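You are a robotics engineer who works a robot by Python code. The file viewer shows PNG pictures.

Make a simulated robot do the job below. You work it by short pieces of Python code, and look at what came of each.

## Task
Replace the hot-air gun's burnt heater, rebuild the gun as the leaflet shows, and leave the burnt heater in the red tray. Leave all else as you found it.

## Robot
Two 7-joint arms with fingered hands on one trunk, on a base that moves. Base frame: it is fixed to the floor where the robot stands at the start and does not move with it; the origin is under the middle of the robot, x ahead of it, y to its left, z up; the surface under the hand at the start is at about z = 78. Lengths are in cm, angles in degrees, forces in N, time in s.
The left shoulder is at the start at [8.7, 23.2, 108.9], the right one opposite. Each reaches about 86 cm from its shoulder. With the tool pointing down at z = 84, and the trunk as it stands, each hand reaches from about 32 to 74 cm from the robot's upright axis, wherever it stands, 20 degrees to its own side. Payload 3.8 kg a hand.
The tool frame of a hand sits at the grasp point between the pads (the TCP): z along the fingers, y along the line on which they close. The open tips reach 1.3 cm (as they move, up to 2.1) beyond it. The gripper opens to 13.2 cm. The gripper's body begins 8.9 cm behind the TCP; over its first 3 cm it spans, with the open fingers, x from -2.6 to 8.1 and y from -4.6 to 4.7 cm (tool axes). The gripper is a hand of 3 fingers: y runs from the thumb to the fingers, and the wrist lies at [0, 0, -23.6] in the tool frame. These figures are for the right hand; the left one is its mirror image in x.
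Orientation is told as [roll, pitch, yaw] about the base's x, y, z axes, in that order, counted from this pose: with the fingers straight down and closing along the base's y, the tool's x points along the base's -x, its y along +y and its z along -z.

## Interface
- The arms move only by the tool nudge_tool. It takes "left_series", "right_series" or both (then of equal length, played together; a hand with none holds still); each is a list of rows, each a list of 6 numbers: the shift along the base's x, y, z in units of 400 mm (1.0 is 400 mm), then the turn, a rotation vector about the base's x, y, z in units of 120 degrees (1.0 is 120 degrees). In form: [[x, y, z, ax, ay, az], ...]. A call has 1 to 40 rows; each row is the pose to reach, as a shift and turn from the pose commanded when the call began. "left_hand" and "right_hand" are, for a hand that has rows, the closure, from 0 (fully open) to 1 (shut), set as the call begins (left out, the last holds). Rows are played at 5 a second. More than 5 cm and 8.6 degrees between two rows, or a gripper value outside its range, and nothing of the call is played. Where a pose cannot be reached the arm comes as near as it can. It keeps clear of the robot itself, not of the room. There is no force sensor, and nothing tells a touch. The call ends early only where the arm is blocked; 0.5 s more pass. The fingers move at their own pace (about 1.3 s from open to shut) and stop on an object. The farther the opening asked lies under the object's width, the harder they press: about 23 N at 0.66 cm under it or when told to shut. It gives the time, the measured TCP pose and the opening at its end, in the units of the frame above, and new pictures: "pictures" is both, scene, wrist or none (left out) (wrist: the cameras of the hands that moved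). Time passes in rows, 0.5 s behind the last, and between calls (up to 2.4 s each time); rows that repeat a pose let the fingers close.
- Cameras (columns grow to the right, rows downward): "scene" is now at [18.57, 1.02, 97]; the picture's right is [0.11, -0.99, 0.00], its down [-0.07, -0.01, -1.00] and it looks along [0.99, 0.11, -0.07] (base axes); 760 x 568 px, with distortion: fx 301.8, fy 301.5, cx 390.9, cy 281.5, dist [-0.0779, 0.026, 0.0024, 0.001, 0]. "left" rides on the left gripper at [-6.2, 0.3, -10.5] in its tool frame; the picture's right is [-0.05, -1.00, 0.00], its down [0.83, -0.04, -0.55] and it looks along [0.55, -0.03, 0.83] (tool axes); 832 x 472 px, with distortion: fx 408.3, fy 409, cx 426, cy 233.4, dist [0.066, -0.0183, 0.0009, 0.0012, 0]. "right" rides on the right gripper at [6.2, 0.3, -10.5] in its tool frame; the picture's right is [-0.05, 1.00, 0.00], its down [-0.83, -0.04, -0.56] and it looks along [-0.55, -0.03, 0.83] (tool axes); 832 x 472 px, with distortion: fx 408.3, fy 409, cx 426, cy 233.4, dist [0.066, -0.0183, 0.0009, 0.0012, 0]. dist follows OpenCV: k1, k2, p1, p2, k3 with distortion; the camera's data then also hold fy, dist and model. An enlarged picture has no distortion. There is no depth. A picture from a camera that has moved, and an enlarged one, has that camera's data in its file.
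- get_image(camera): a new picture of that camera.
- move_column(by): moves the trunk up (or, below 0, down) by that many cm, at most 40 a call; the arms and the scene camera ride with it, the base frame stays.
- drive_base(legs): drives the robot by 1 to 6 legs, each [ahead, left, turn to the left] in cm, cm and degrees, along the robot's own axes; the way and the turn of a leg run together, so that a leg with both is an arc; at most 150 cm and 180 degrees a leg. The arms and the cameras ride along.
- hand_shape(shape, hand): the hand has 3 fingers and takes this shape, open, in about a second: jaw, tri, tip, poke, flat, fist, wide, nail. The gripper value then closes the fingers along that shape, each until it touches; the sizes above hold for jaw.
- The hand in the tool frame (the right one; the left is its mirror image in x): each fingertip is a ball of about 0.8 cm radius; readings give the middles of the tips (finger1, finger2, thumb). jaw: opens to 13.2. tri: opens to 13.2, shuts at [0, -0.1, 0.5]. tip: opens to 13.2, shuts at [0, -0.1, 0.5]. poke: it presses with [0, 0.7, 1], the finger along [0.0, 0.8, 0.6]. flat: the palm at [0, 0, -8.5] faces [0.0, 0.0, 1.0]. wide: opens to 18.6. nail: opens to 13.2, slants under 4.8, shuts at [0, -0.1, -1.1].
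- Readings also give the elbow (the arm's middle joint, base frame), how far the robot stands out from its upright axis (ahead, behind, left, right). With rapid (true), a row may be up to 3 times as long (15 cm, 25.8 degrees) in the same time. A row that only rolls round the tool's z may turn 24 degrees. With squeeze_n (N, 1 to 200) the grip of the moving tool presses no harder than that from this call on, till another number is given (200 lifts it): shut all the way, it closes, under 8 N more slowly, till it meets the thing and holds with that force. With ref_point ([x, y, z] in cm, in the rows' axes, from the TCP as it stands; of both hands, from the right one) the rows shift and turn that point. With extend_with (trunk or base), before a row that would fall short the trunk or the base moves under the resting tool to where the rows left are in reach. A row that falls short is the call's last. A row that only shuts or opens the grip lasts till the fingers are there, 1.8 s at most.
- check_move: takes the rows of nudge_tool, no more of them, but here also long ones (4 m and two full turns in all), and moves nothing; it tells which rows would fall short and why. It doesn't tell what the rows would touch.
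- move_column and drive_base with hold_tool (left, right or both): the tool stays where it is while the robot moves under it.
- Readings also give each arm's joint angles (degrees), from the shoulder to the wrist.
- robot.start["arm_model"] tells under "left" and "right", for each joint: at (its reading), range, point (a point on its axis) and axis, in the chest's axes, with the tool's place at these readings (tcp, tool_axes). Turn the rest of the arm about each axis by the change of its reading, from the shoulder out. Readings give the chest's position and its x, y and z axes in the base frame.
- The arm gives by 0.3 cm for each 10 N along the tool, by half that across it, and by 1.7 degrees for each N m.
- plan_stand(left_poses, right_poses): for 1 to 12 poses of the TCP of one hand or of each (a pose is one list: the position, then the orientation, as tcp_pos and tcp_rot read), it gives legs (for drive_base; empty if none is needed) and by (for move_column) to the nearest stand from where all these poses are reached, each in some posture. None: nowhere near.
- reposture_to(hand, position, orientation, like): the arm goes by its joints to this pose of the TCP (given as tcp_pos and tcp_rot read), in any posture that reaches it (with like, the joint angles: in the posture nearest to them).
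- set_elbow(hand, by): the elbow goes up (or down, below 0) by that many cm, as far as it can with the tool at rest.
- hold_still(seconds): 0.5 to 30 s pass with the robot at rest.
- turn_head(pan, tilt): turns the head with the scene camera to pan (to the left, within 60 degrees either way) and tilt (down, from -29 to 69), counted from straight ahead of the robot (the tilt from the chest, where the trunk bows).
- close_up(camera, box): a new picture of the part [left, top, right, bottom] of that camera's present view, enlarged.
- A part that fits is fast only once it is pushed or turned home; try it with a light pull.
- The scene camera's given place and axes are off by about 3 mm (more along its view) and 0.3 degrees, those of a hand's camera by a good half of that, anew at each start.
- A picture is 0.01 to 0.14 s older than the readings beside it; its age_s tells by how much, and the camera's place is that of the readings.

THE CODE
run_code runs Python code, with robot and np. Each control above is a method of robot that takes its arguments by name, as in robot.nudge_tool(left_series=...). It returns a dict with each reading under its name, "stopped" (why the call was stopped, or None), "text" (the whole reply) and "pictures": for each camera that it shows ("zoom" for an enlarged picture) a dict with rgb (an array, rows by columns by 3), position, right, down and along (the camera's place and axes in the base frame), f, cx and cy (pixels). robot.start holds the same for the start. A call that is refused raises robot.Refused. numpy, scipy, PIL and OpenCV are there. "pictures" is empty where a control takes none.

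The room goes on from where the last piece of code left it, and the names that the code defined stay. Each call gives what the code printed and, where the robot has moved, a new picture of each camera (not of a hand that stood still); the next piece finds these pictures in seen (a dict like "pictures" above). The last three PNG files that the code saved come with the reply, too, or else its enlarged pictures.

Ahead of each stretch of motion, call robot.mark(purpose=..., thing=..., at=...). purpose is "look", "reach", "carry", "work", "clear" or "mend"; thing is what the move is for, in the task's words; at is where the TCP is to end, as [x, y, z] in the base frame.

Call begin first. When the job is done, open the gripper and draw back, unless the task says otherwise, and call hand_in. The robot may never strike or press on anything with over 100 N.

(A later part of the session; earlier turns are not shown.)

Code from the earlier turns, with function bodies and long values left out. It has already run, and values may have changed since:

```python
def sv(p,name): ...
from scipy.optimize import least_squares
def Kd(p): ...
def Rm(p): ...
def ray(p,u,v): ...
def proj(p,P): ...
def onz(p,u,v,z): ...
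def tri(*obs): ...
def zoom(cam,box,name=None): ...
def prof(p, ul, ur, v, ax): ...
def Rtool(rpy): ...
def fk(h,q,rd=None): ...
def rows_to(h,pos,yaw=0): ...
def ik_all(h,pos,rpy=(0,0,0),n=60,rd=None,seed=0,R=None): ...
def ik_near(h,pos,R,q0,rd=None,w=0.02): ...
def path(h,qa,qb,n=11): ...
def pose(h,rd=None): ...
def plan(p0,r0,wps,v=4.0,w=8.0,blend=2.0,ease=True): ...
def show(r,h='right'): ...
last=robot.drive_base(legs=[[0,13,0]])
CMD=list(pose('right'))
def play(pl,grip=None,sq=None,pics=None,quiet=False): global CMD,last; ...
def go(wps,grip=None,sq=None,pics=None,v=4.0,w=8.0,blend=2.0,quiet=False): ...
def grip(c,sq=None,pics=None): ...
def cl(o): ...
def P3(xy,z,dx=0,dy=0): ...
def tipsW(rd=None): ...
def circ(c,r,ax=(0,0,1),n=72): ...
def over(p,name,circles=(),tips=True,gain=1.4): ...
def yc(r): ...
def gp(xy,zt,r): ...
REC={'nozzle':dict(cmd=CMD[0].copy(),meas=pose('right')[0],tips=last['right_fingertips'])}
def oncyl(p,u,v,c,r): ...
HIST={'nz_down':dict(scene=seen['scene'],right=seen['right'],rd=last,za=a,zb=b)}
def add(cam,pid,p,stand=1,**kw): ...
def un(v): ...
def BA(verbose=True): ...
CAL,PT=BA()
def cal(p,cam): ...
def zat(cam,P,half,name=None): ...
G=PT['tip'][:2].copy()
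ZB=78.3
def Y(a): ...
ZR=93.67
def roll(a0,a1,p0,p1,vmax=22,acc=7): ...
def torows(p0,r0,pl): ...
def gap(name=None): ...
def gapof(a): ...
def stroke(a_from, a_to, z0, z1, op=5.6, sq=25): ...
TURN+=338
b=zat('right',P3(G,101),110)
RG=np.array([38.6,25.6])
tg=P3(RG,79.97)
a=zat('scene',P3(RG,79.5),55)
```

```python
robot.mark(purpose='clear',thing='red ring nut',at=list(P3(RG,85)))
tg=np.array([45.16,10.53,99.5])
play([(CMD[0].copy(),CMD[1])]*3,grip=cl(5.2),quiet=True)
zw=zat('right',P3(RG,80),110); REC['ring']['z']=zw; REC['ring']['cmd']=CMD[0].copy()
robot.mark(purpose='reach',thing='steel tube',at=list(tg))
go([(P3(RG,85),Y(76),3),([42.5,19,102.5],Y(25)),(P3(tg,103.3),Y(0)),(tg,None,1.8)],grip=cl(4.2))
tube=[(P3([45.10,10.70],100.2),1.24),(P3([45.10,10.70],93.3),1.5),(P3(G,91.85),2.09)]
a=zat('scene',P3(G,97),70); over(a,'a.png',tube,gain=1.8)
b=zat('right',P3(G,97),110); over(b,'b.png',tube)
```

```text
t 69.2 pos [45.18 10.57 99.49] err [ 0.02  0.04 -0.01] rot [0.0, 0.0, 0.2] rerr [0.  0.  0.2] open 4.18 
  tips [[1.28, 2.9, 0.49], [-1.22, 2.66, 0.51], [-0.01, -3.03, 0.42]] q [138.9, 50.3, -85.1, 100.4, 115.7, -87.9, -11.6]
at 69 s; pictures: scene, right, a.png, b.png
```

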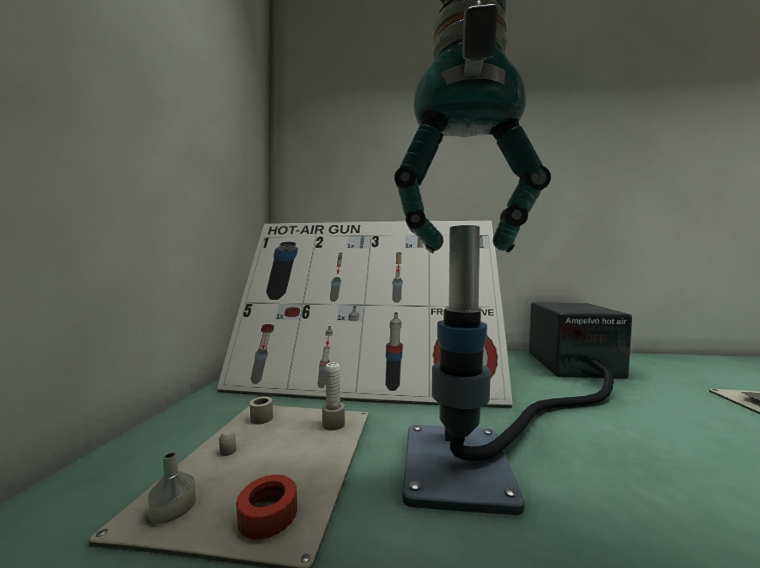

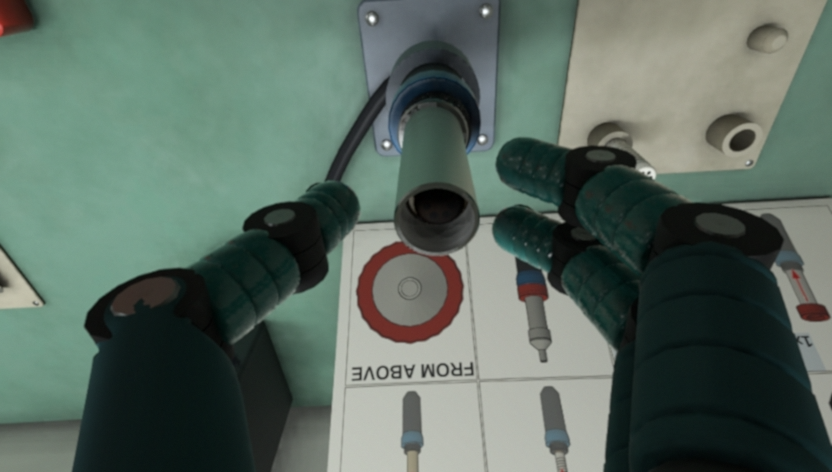

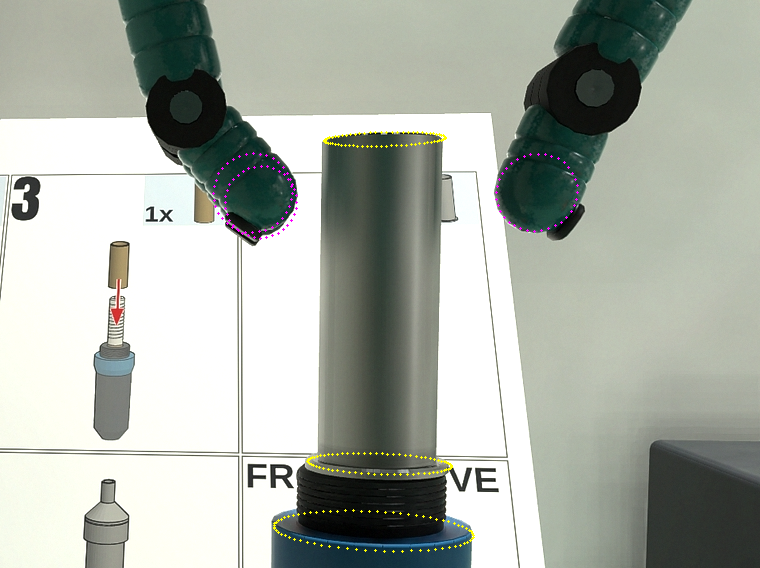

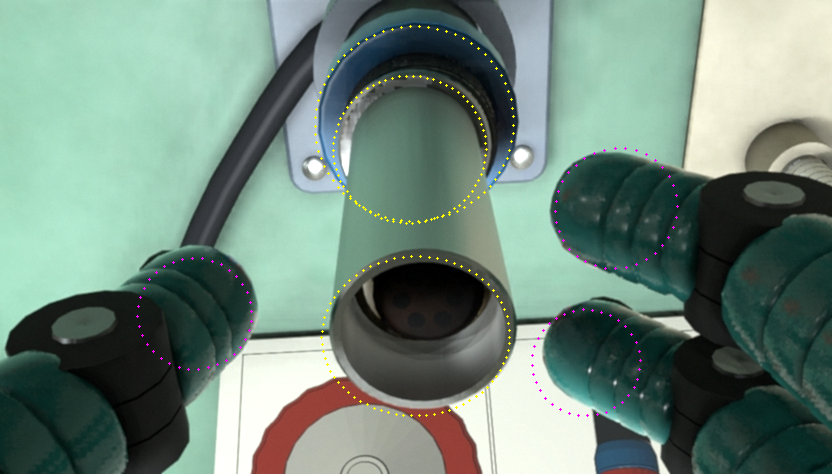

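```python
tg=np.array([45.08,10.66,99.5])
play([(tg,Y(0))],quiet=True); grip(1.0,sq=10)
a=zat('scene',P3(G,97),70); over(a,'a.png',tube,gain=1.8)
b=zat('right',P3(G,97),110); over(b,'b.png',tube)
```

```text
t 71.6 pos [45.04 10.63 99.57] err [-0.04 -0.03  0.07] rot [0.0, 0.0, 0.2] rerr [0.  0.  0.2] open 1.75 
  tips [[1.24, 1.56, 0.51], [-1.18, 1.63, 0.56], [-0.03, -1.8, 0.42]] q [138.9, 50.2, -85.0, 100.5, 115.7, -87.9, -11.3]
at 72 s; pictures: scene, right, a.png, b.png
```

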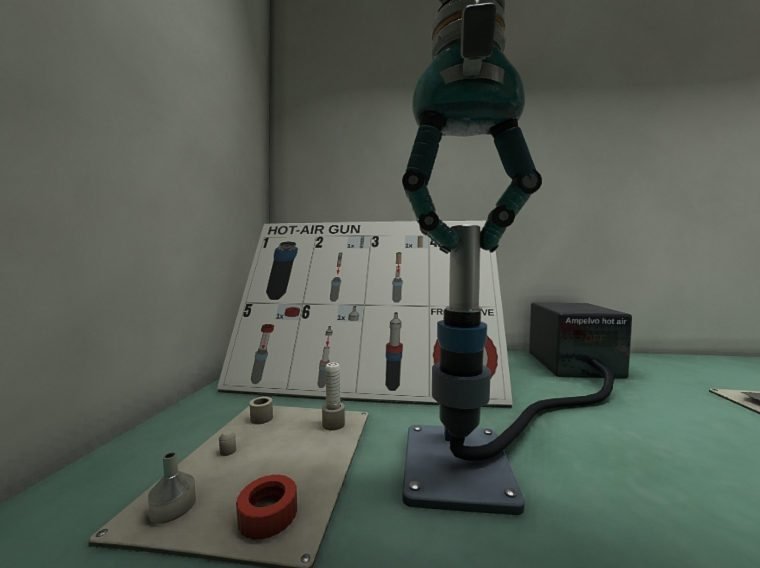

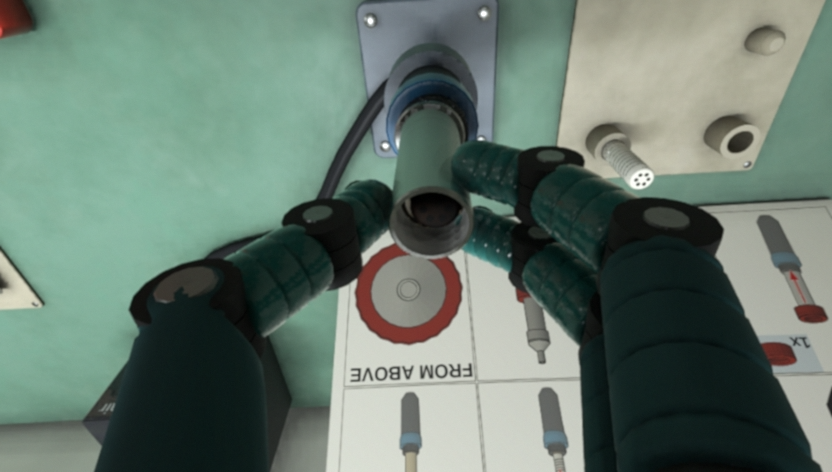

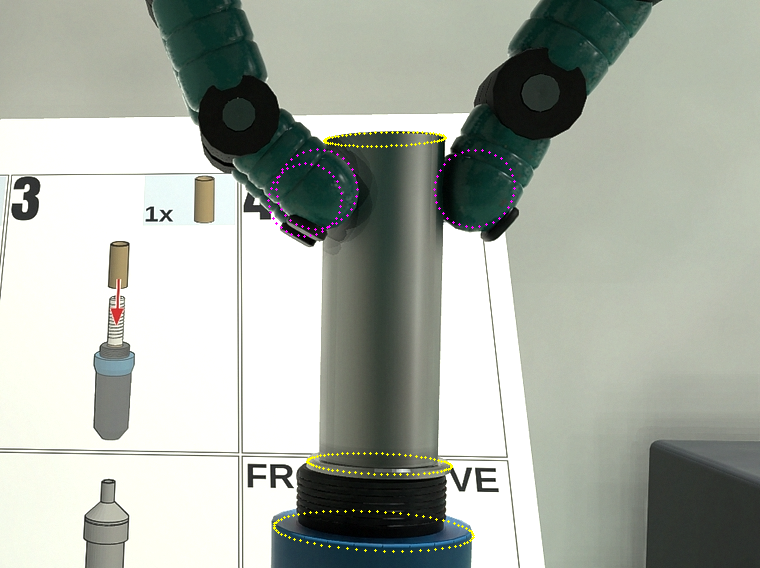

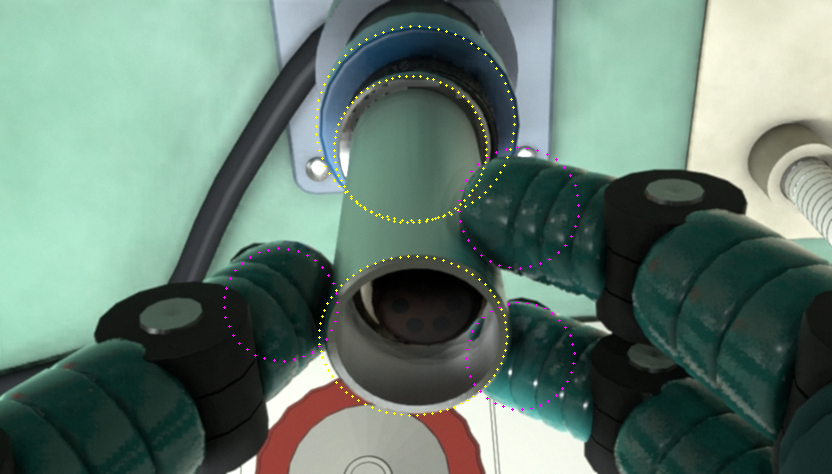

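```python
tg=np.array([45.12,10.79,106.3])
robot.mark(purpose='carry',thing='steel tube',at=list(tg))
go([([45.12,10.79,99.8],None,0.3),(tg,None,1.2)],blend=1.0)
a=zat('scene',P3(G,99),90); over(a,'a.png',[],tips=False,gain=1.8)
b=zat('right',P3(G,100),90); over(b,'b.png',[],tips=False)
HIST['tube_up']=(a,b,CMD[0].copy())
```

```text
t 73.6 pos [ 44.97  10.73 106.31] err [-0.15 -0.06  0.01] rot [0.0, 0.0, 0.2] rerr [0.  0.  0.2] open 1.78 
  tips [[1.24, 1.56, 0.51], [-1.33, 1.48, 0.43], [-0.03, -1.8, 0.42]] q [144.4, 49.6, -82.2, 93.2, 120.8, -95.4, -14.3]
at 74 s; pictures: scene, right, a.png, b.png
```

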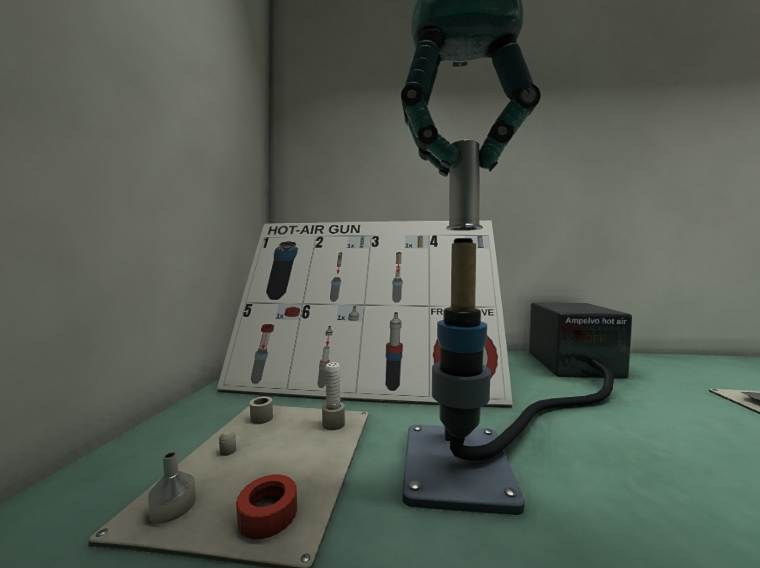

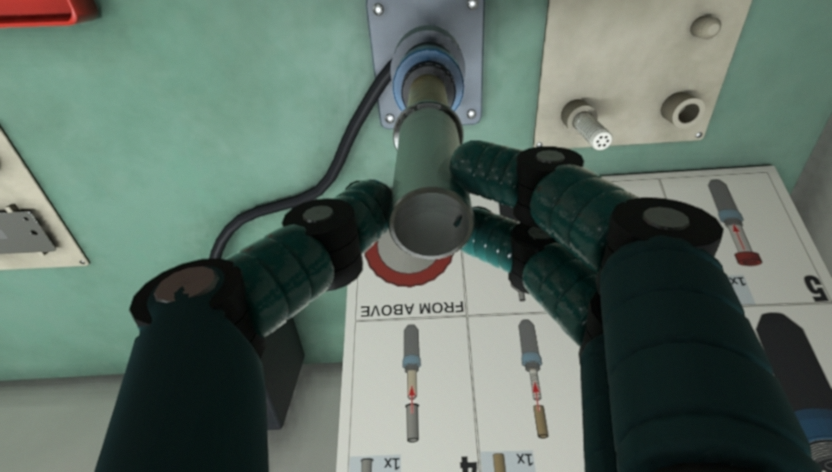

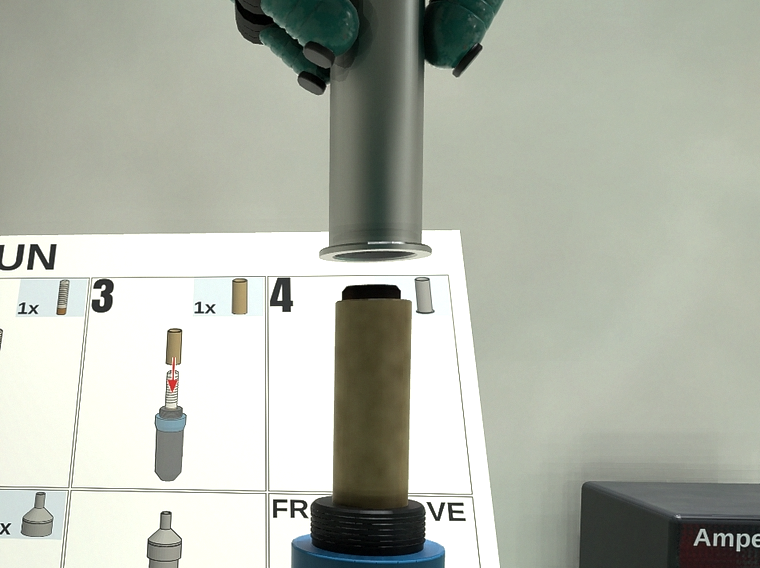

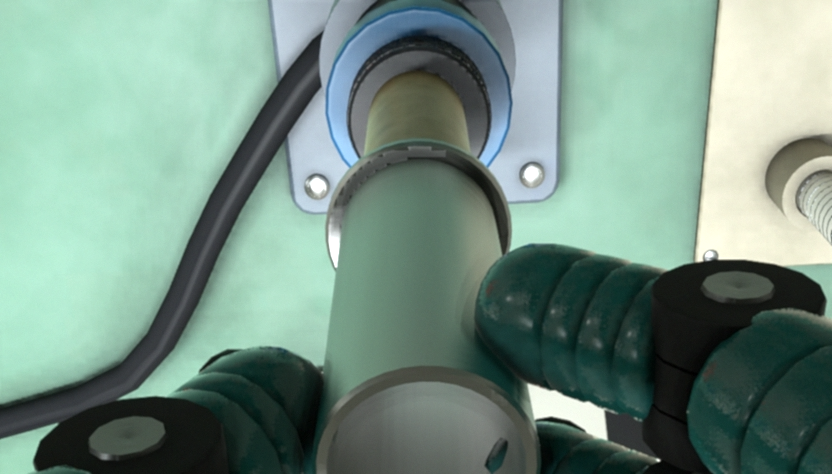

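```python
print('flange',prof(a,319.5,432,254,G),'sleeve top',prof(a,335.5,411.5,301,G),'sleeve low',prof(a,333,409,500,G),'heater',prof(a,342.5,401.5,294,G),prof(a,345,398,286.5,G),'neck',prof(a,310,426,520,G),prof(a,313,424,505,G))
TB=np.array([45.3,25.6]); tg=P3(TB,ZB+0.03+(99.5-93.15)+0.05)
robot.mark(purpose='carry',thing='steel tube',at=list(tg))
go([([45.2,19,106],),(P3(TB,92),),(tg,None,1.5)])
a=zat('scene',P3(TB,82),60); over(a,'a.png',[(P3(TB,ZB),1.5)],gain=2.0)
b=zat('right',P3(TB,81),110); over(b,'b.png',[(P3(TB,ZB),1.5)],tips=False)
```

```text
flange dia 3.01 off -0.06 z 100.07 sleeve top dia 2.04 off -0.03 z 98.79 sleeve low dia 2.07 off -0.05 z 93.25 heater dia 1.59 off 0.01 z 98.99 dia 1.43 off 0.03 z 99.19 neck dia 3.17 off 0.03 z 92.69 dia 3.03 off 0.02 z 93.11
t 76.5 pos [45.28 25.46 84.77] err [-0.02 -0.14  0.04] rot [0.0, 0.1, 0.3] rerr [-0.   0.1  0.3] open 1.74 
  tips [[1.24, 1.56, 0.51], [-1.33, 1.48, 0.43], [0.05, -1.85, 0.36]] q [131.4, 20.8, -93.2, 80.9, 107.0, -74.9, -5.9]
at 77 s; pictures: scene, right, a.png, b.png
```

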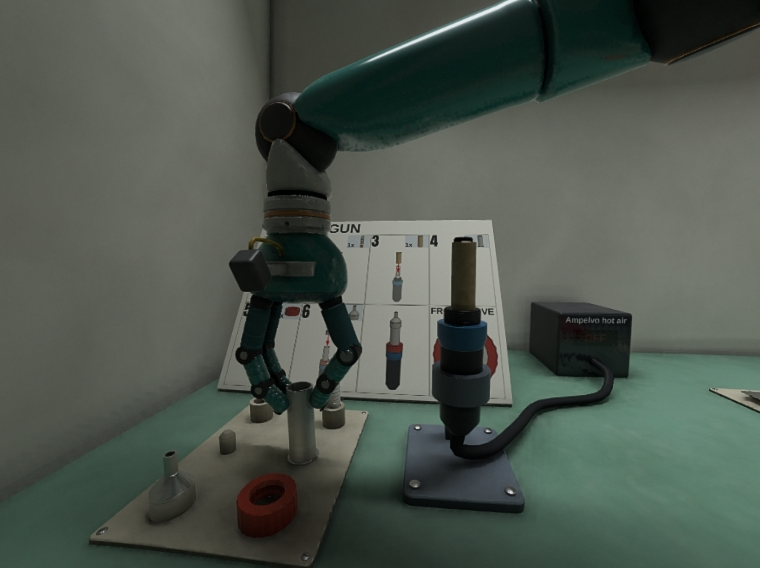

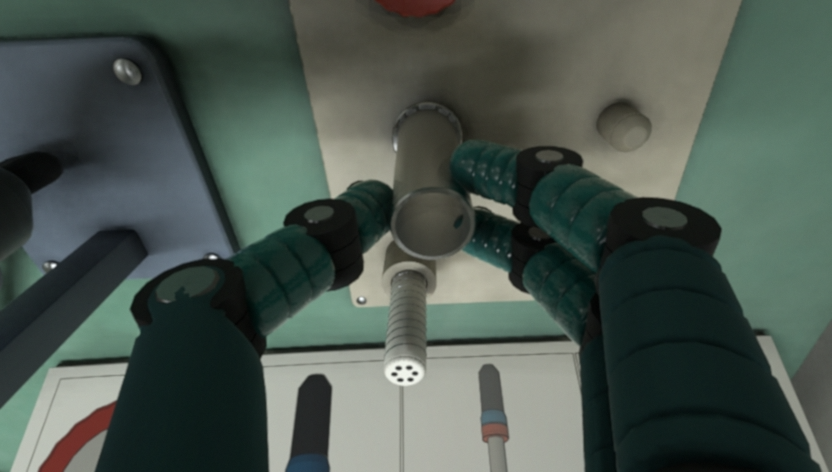

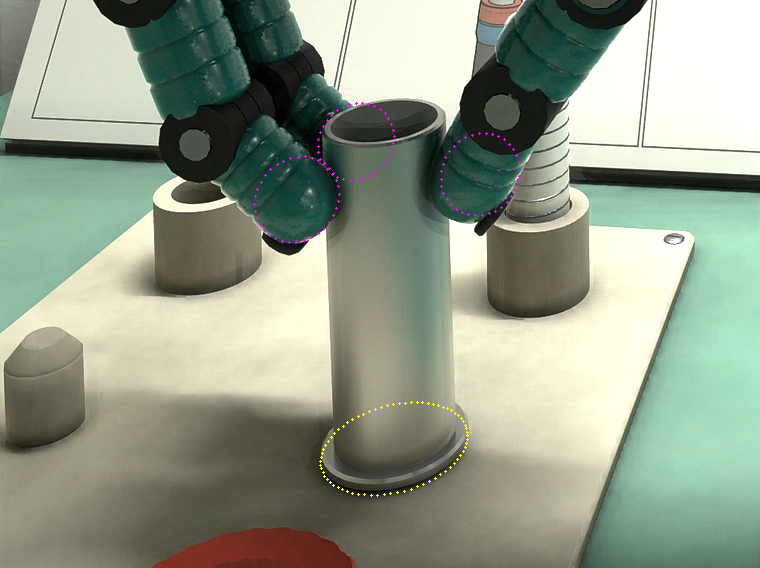

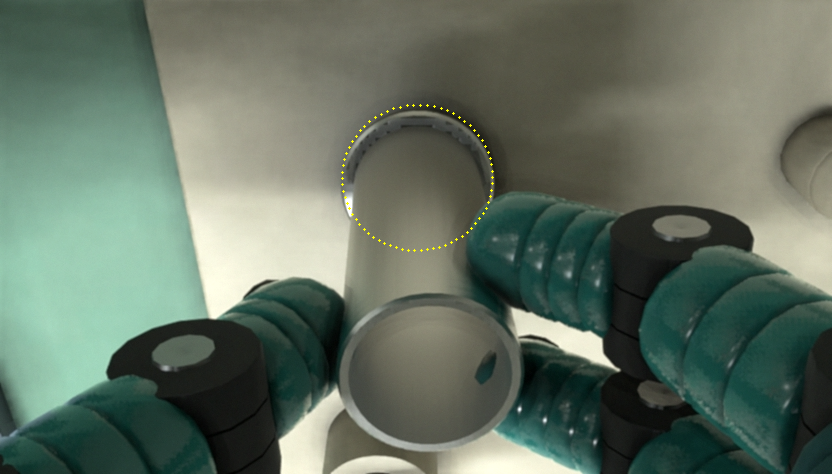

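```python
add('w','w5',seen['right'],peg=(630,133),heater=(405,373),BBR=(361.5,300),SFL=(127,71))
robot.mark(purpose='clear',thing='steel tube',at=list(P3(TB,89)))
REC['tube']=dict(cmd=CMD[0].copy())
play([(CMD[0].copy(),CMD[1])]*3,grip=cl(3.8),quiet=True)
REC['tube']['z']=(zat('scene',P3(TB,82),60),zat('right',P3(TB,81),110))
tg=np.array([45.13,10.63,98.2])
robot.mark(purpose='reach',thing='mica sleeve',at=list(tg))
go([(P3(TB,90),None,2.5),([45.2,19,101.5],),(P3(tg,102.3),),(tg,None,1.8)])
sl=[(P3([45.14,10.76],98.8),1.025),(P3(G,99.2),0.7),(P3(G,91.85),2.09)]
a=zat('scene',P3(G,97),60); over(a,'a.png',sl,gain=1.8)
b=zat('right',P3(G,97),100); over(b,'b.png',sl)
```

```text
t 81.0 pos [45.04 10.62 98.25] err [-0.09 -0.01  0.05] rot [0.0, 0.0, 0.3] rerr [0.  0.  0.3] open 3.72 
  tips [[1.21, 2.72, 0.5], [-1.25, 2.66, 0.68], [-0.01, -2.81, 0.31]] q [137.8, 50.0, -86.7, 101.6, 114.7, -85.6, -11.1]
at 81 s; pictures: scene, right, a.png, b.png
```

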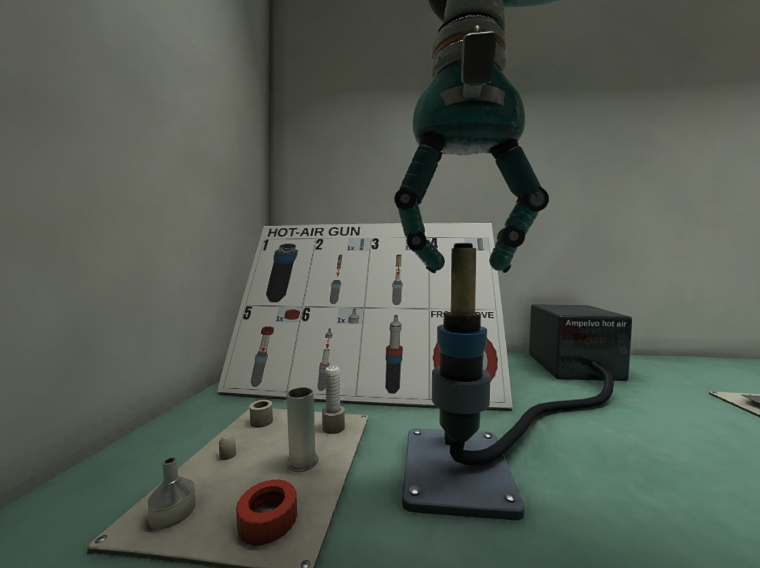

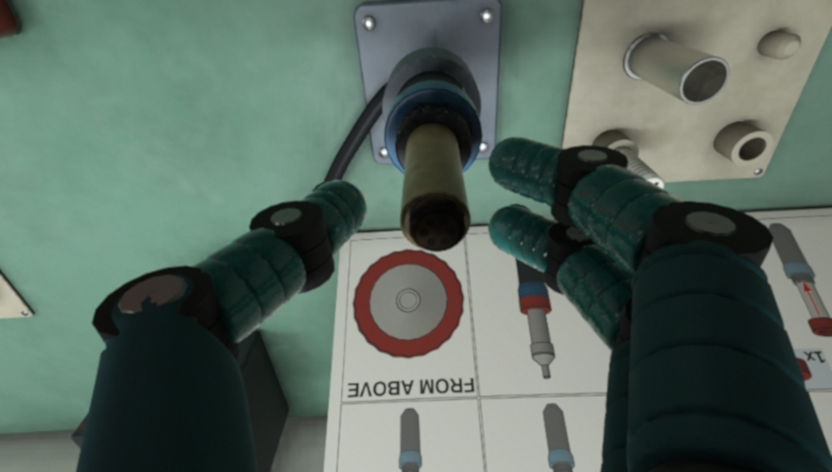

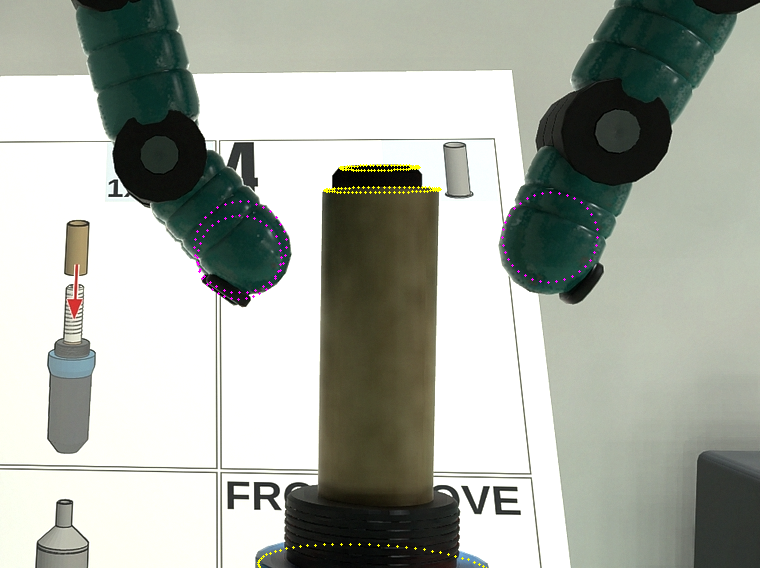

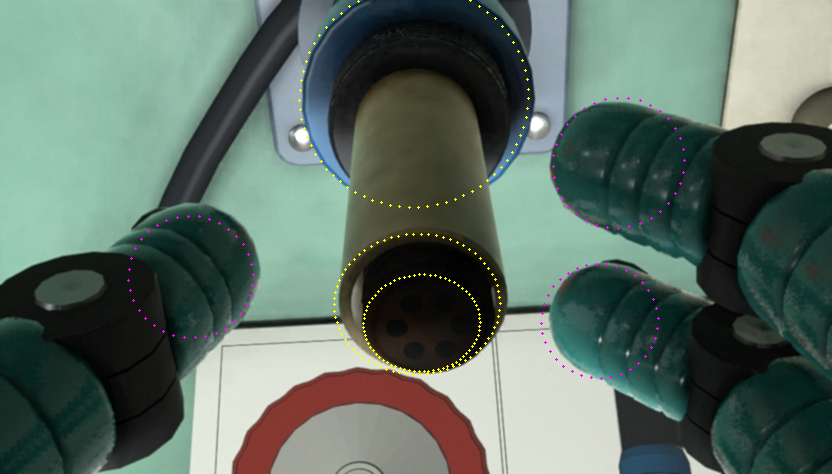

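```python
grip(1.0,sq=6)
a=zat('scene',P3(G,97),60); over(a,'c.png',sl,tips=False,gain=1.8)
tg=np.array([45.13,10.68,105.3])
robot.mark(purpose='carry',thing='mica sleeve',at=list(tg))
go([([45.13,10.68,98.6],None,0.4),(tg,None,1.2)],blend=1.0)
a=zat('scene',P3(G,99),90); over(a,'a.png',[],tips=False,gain=1.8)
b=zat('right',P3(G,100),90); over(b,'b.png',[],tips=False)
HIST['sleeve_up']=(a,b,CMD[0].copy())
```

```text
t 82.7 pos [45.09 10.64 98.26] err [-0.04  0.01  0.06] rot [0.0, 0.0, 0.2] rerr [0.  0.  0.2] open 1.38 
  tips [[1.23, 1.35, 0.48], [-1.17, 1.41, 0.46], [-0.05, -1.53, 0.42]] q [137.8, 50.0, -86.7, 101.5, 114.8, -85.6, -11.2]
t 84.7 pos [ 44.99  10.66 105.19] err [-0.14 -0.02 -0.11] rot [0.0, 0.0, 0.2] rerr [0.  0.  0.2] open 1.37 
  tips [[1.23, 1.35, 0.48], [-1.17, 1.41, 0.46], [-0.05, -1.53, 0.42]] q [144.0, 49.9, -83.8, 94.6, 120.6, -93.4, -14.3]
at 85 s; pictures: scene, right, c.png, a.png, b.png
```

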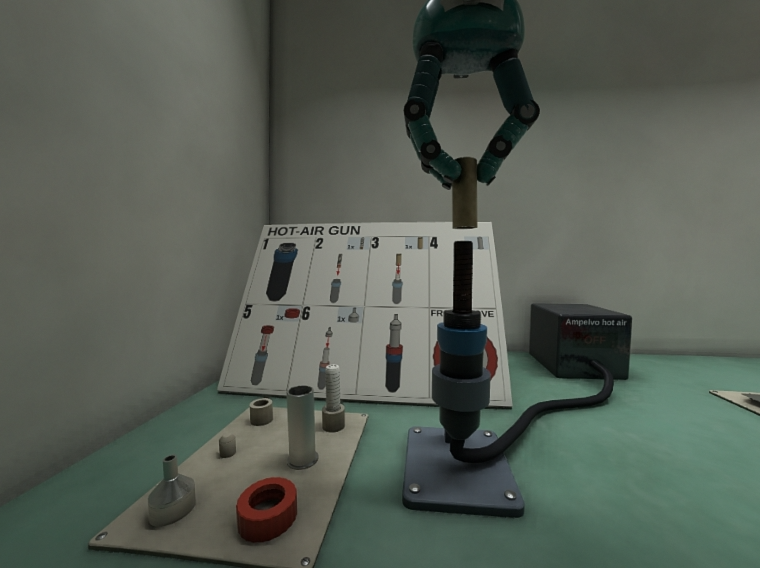

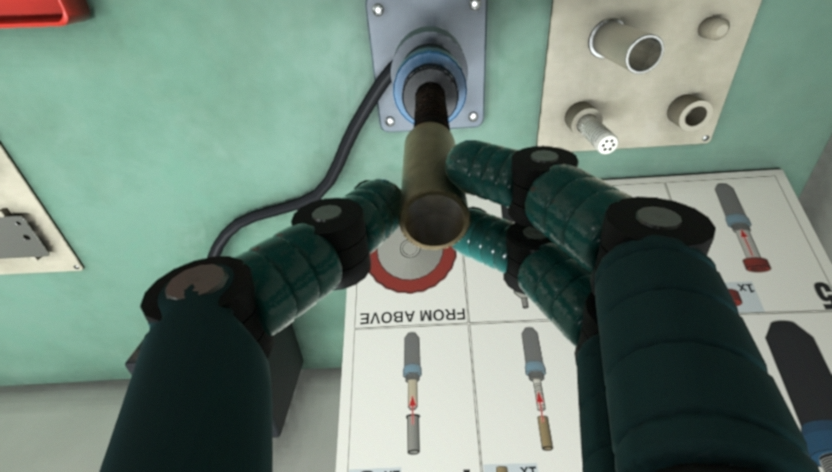

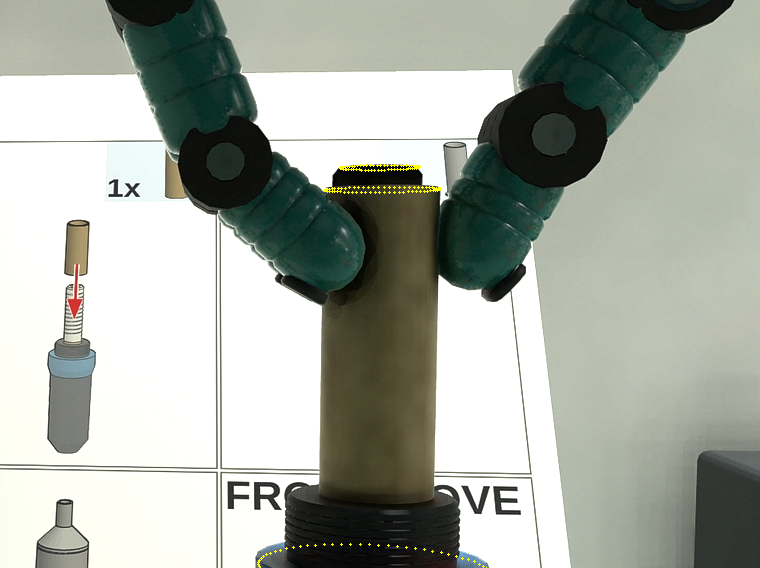

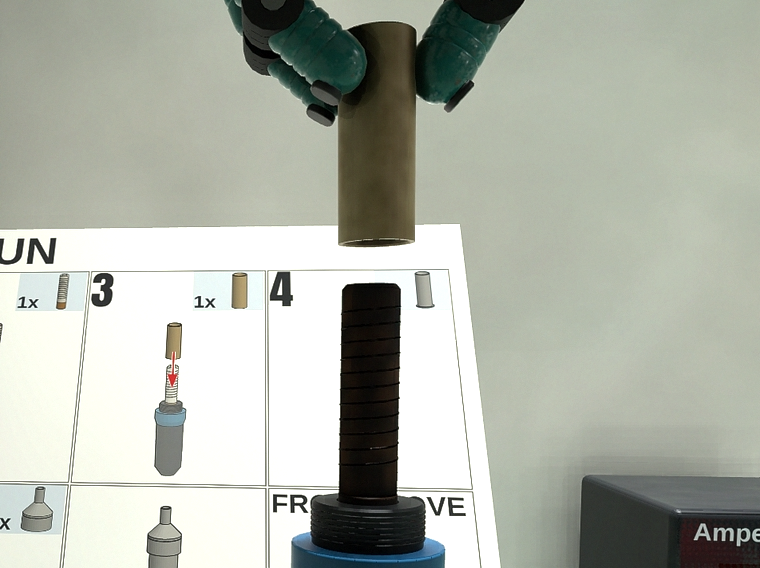

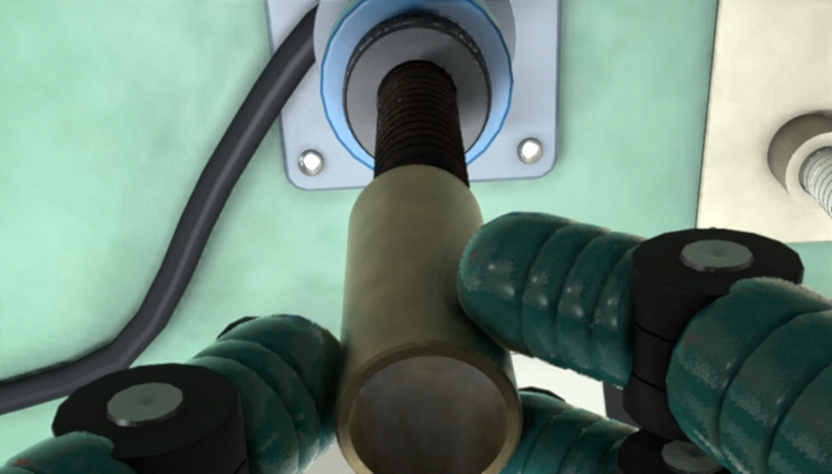

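```python
def fitc(obs,r,x0,fixz=None):
    def f(x):
        c=np.array([x[0],x[1],x[2] if fixz is None else fixz]); C=circ(c,r,n=720); out=[]
        for p,pts in obs:
            uv=proj(p,C); sc=np.linalg.norm(c-p['position'])/p['f']; cen=uv.mean(0)
            for q in pts:
                d=np.linalg.norm(uv-q,axis=1); i=min(d.argmin(),719); t=un(uv[i+1]-uv[i]); out.append(((q[0]-uv[i,0])*t[1]-(q[1]-uv[i,1])*t[0])*sc)
        return np.r_[out,1e-3*(x-x0)]
    s=least_squares(f,np.array(x0,float),diff_step=1e-5); c=s.x.copy()
    if fixz is not None: c[2]=fixz
    return c,np.round(s.fun[:-3],2)
def sil(p,ul,ur,v):
    # vertical plane through the camera and the axis, from two silhouette points
    o,r1=ray(p,ul,v); _,r2=ray(p,ur,v); h=un(un(r1[:2])+un(r2[:2])); return o,h,(r1+r2)
def solve_end(ps,ul,ur,v,pw,wpts,r,x0):
    # scene: silhouette of the end (side and height); wrist: points on its rim
    o,h,rm=sil(ps,ul,ur,v)
    def c_of(t): return np.r_[o[:2]+h*t,o[2]+t*rm[2]/np.linalg.norm(rm[:2])]
    n=np.array([-h[1],h[0],0])
    def f(x):
        c=c_of(x[0])+n*x[1]; uv=proj(pw,circ(c,r,n=720)); sc=np.linalg.norm(c-pw['position'])/pw['f']; out=[]
        for q in wpts:
            i=min(np.linalg.norm(uv-q,axis=1).argmin(),719); t=un(uv[i+1]-uv[i]); out.append(((q[0]-uv[i,0])*t[1]-(q[1]-uv[i,1])*t[0])*sc)
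        return np.r_[out,0.01*x[1]]
    s=least_squares(f,[np.linalg.norm(np.array(x0[:2])-o[:2]),0.0],x_scale=[1,1]); return c_of(s.x[0]),'wrist side off %.2f'%s.x[1],np.round(s.fun[:-1],2)
print('bottom',solve_end(a,338,414.5,241.5,b,[(415,166),(372,180),(460,180)],1.025,G))
print('top',solve_end(a,340,417,28,b,[(428,342),(335,420),(522,420)],1.025,G))
print('neck',solve_end(a,313,424,502,b,[(418,24),(350,90),(486,90)],1.5,G))
print('heater',prof(a,342,400.5,292,G),prof(a,339,397,490,G))
CAL0=CAL; C2,PT2=BA()
```

```text
bottom (array([ 44.89,  10.77, 100.35]), 'wrist side off 0.01', array([ 0.01, -0.01, -0.01]))
top (array([ 44.85,  10.81, 106.03]), 'wrist side off 0.05', array([-0.  ,  0.01,  0.01]))
neck (array([44.91, 10.86, 93.18]), 'wrist side off 0.03', array([-0.03,  0.08,  0.08]))
heater dia 1.57 off 0.03 z 99.00 dia 1.58 off 0.03 z 93.48
cost 20.50286397714068 {'s': (array([ 0.18, -0.39,  0.49]), array([ 0.29, -0.23, -0.12])), 'w': (array([ 0.1 , -0.05, -0.18]), array([ 0.1 , -0.04,  0.09]))} [-0.03 -0.09 -0.02] sd [0.09 0.1  0.08 0.17 0.15 0.09 0.06 0.06 0.07 0.1  0.09 0.1  0.06 0.09
 0.1 ]
BBL [54.55 36.37 78.36] [0.1  0.08 0.09]
BBR [54.65 21.49 78.33] [0.08 0.06 0.08]
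BFL [35.44 36.22 78.49] [0.08 0.08 0.12]
BFR [35.54 21.34 78.45] [0.08 0.07 0.08]
SBL [50.83 14.66 79.05] [0.11 0.07 0.09]
SBR [51.    7.04 78.98] [0.09 0.06 0.08]
SFL [42.14 14.62 78.98] [0.07 0.06 0.07]
SFR [42.15  6.99 78.98] [0.08 0.06 0.08]
cup [51.55 33.44 80.57] [0.09 0.08 0.09]
heater [51.7  24.46 85.52] [0.08 0.06 0.07]
nz [38.   33.24 82.86] [0.09 0.07 0.09]
peg [44.97 33.32 80.35] [0.07 0.06 0.08]
t0 [44.14 14.1  99.75] [0.05 0.05 0.05]
t1 [46.5  14.14 99.75] [0.05 0.05 0.05]
t2 [45.28  7.01 99.77] [0.05 0.05 0.05]
tip [ 45.14  10.81 103.09] [0.06 0.05 0.06]
at 85 s; pictures: none, as the robot has not moved
```

```python
PEG=np.array([45.0,33.35]); HN=np.array([51.68,24.45])
tg=P3(PEG,80.6+4.95,0.05,-0.04)
robot.mark(purpose='carry',thing='mica sleeve',at=list(tg-[0,0,2.2]))
go([([45.1,18,105],),([45.05,31,95],),(P3(tg,91),),(tg,None,1.8)])
a=zat('scene',P3(PEG,81.5),45); over(a,'a.png',[(P3(PEG,80.33),.37),(P3(PEG,ZB),.735)],tips=False,gain=2.0)
b=zat('right',P3(PEG,81),70); over(b,'b.png',[(P3(PEG,ZB),.735)],tips=False,gain=1.8)
```

```text
t 87.8 pos [45.13 33.25 85.47] err [ 0.08 -0.06 -0.08] rot [0.0, 0.0, 0.2] rerr [0.  0.  0.2] open 1.37 
  tips [[1.23, 1.35, 0.48], [-1.17, 1.41, 0.46], [-0.05, -1.53, 0.42]] q [134.3, 6.0, -93.0, 60.5, 111.7, -77.9, -11.1]
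at 88 s; pictures: scene, right, a.png, b.png
```

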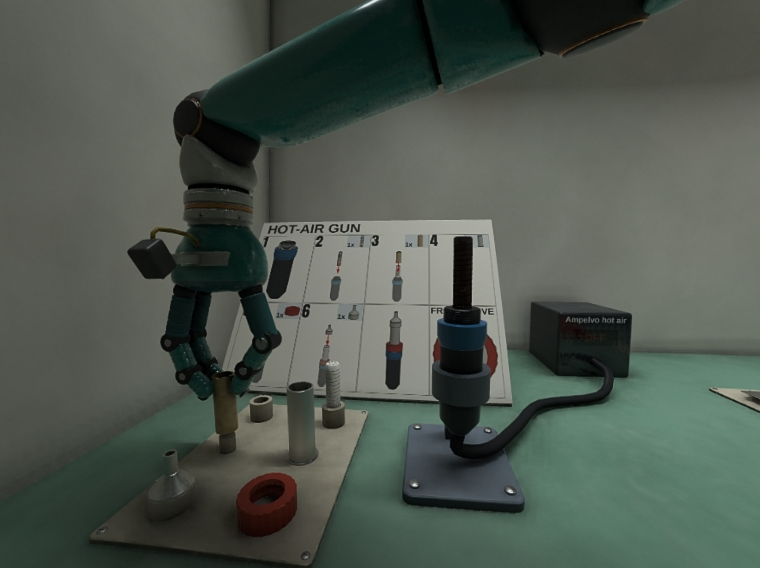

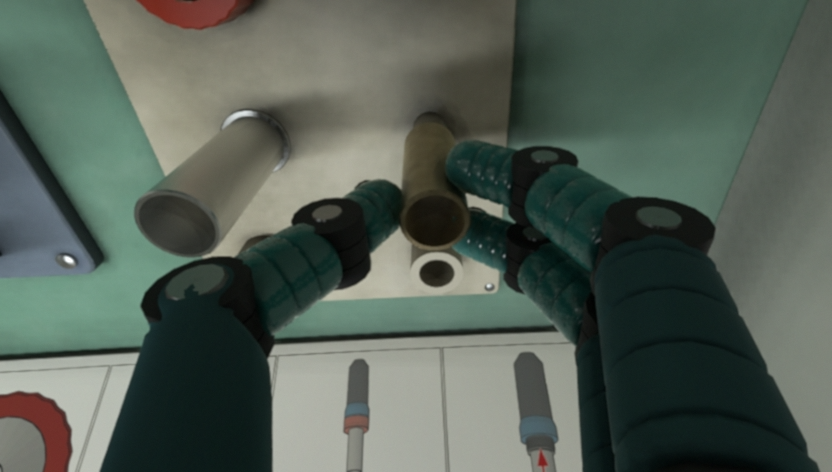

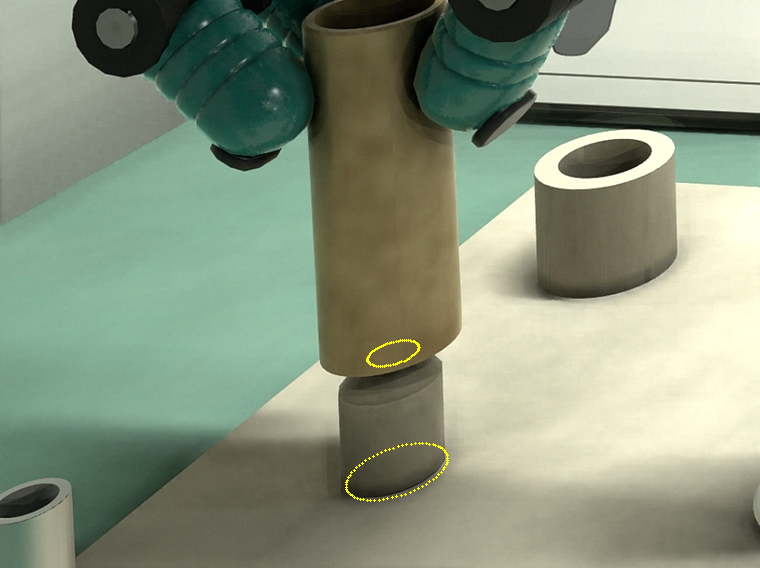

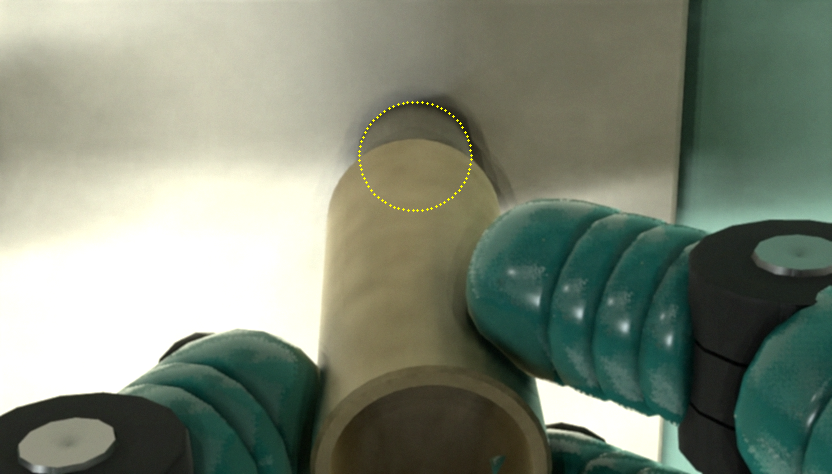

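```python
tg=P3(PEG,78.42+4.95,0.05,0.0)
go([(tg,)],v=0.8,blend=1.0)
REC['sleeve']=dict(cmd=CMD[0].copy())
robot.mark(purpose='clear',thing='mica sleeve',at=list(P3(PEG,89)))
play([(CMD[0].copy(),CMD[1])]*3,grip=cl(3.3),quiet=True)
REC['sleeve']['z']=(zat('scene',P3(PEG,82),55),zat('right',P3(PEG,82),100)); over(REC['sleeve']['z'][0],'c.png',[],tips=False,gain=2)
tg=np.array([45.17,10.62,98.47])
robot.mark(purpose='reach',thing='burnt heater',at=list(tg))
go([(P3(PEG,89),None,2.5),([45.1,19,101.5],),(P3(tg,102.3),),(tg,None,1.8)])
ht=[(P3(G,99.2),0.7),(P3(G,93.15),0.8),(P3(G,91.85),2.09)]
a=zat('scene',P3(G,97),60); over(a,'a.png',ht,gain=1.8)
b=zat('right',P3(G,97),100); over(b,'b.png',ht,gain=1.8)
```

```text
t 89.0 pos [45.07 33.25 83.4 ] err [ 0.02 -0.1   0.03] rot [0.0, 0.0, 0.2] rerr [0.  0.  0.2] open 1.37 
  tips [[1.23, 1.35, 0.48], [-1.17, 1.41, 0.46], [-0.05, -1.53, 0.42]] q [132.2, 5.1, -93.8, 60.4, 110.1, -76.4, -10.7]
t 93.7 pos [45.01 10.4  98.44] err [-0.16 -0.22 -0.03] rot [0.0, 0.0, 0.2] rerr [0.  0.  0.2] open 3.21 
  tips [[1.17, 2.39, 0.51], [-1.23, 2.37, 0.49], [0.0, -2.51, 0.37]] q [139.2, 50.2, -87.1, 101.2, 115.6, -85.9, -11.5]
at 94 s; pictures: scene, right, c.png, a.png, b.png
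```

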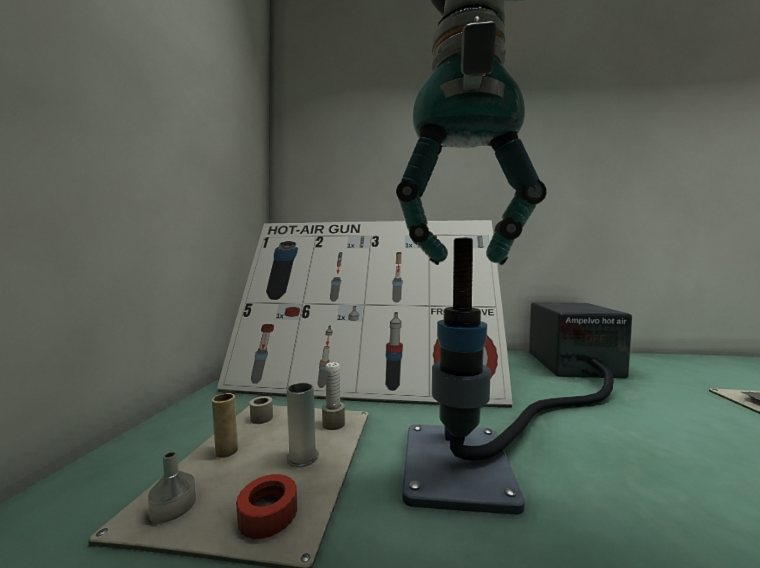

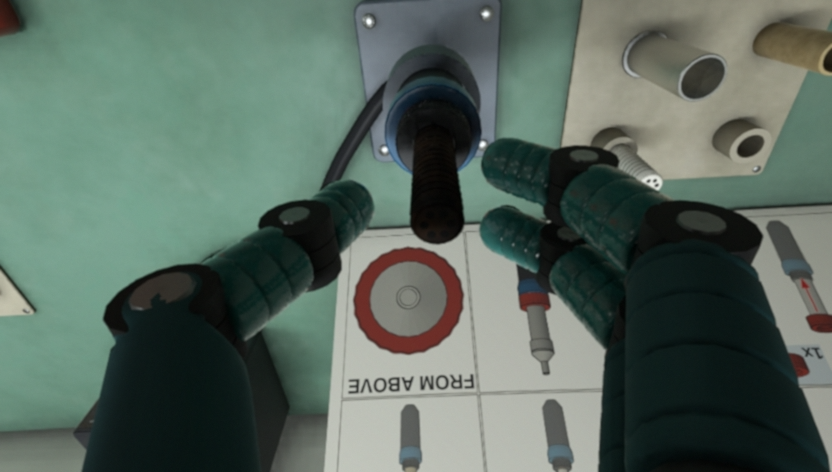

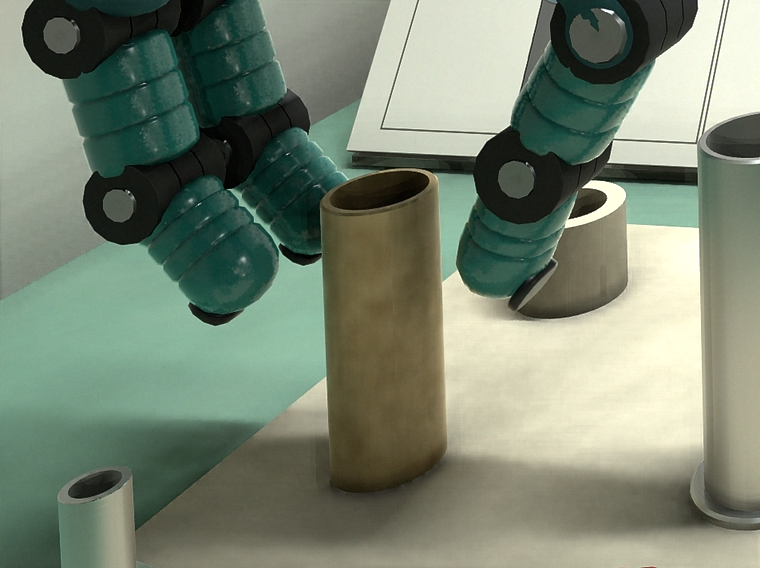

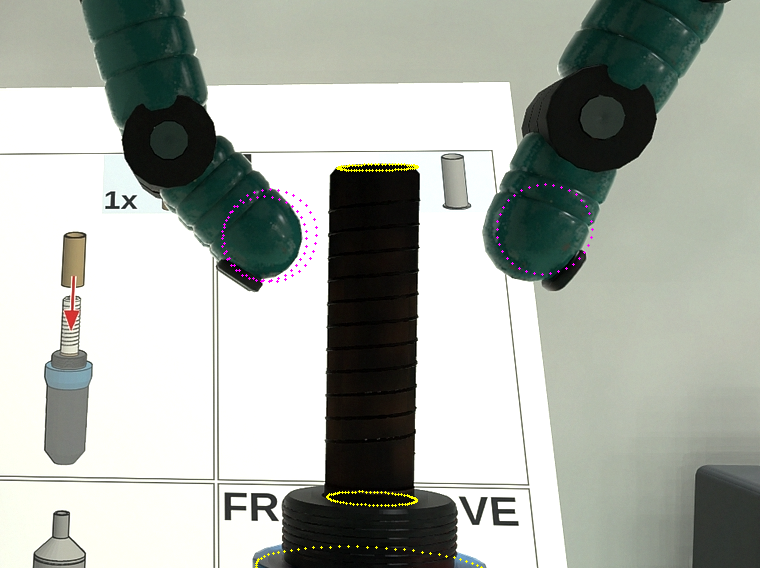

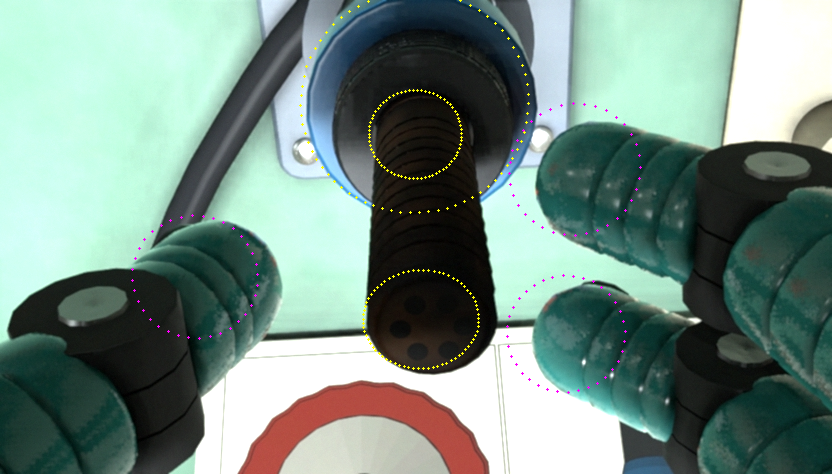

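```python
grip(1.0,sq=18)
a=zat('scene',P3(G,96),60); b=zat('right',P3(G,97),100); HIST['old_in']=(a,b,CMD[0].copy(),last['right_fingertips']); over(b,'c.png',[],tips=False,gain=2)
tg=CMD[0]+[0,0,2.8]
robot.mark(purpose='work',thing='burnt heater',at=list(tg))
go([(tg,)],v=0.6,blend=1.0)
a=zat('scene',P3(G,97),70); over(a,'a.png',[],tips=False,gain=2)
b=zat('right',P3(G,96),80); over(b,'b.png',[],tips=False,gain=2)
HIST['old_up']=(a,b,CMD[0].copy())
```

```text
t 95.2 pos [45.02 10.36 98.39] err [-0.15 -0.26 -0.08] rot [0.0, 0.1, 0.2] rerr [-0.   0.1  0.2] open 0.68 
  tips [[1.19, 1.06, 0.47], [-1.2, 1.07, 0.5], [-0.02, -1.1, 0.18]] q [139.2, 50.2, -87.1, 101.2, 115.6, -85.9, -11.5]
t 96.8 pos [ 45.04  10.59 101.21] err [-0.13 -0.03 -0.06] rot [0.0, 0.0, 0.2] rerr [0.  0.  0.2] open 0.67 
  tips [[1.19, 1.06, 0.47], [-1.22, 0.95, 0.47], [0.02, -1.01, 0.34]] q [141.4, 50.3, -86.2, 98.8, 118.0, -88.6, -12.9]
at 97 s; pictures: scene, right, c.png, a.png, b.png
```

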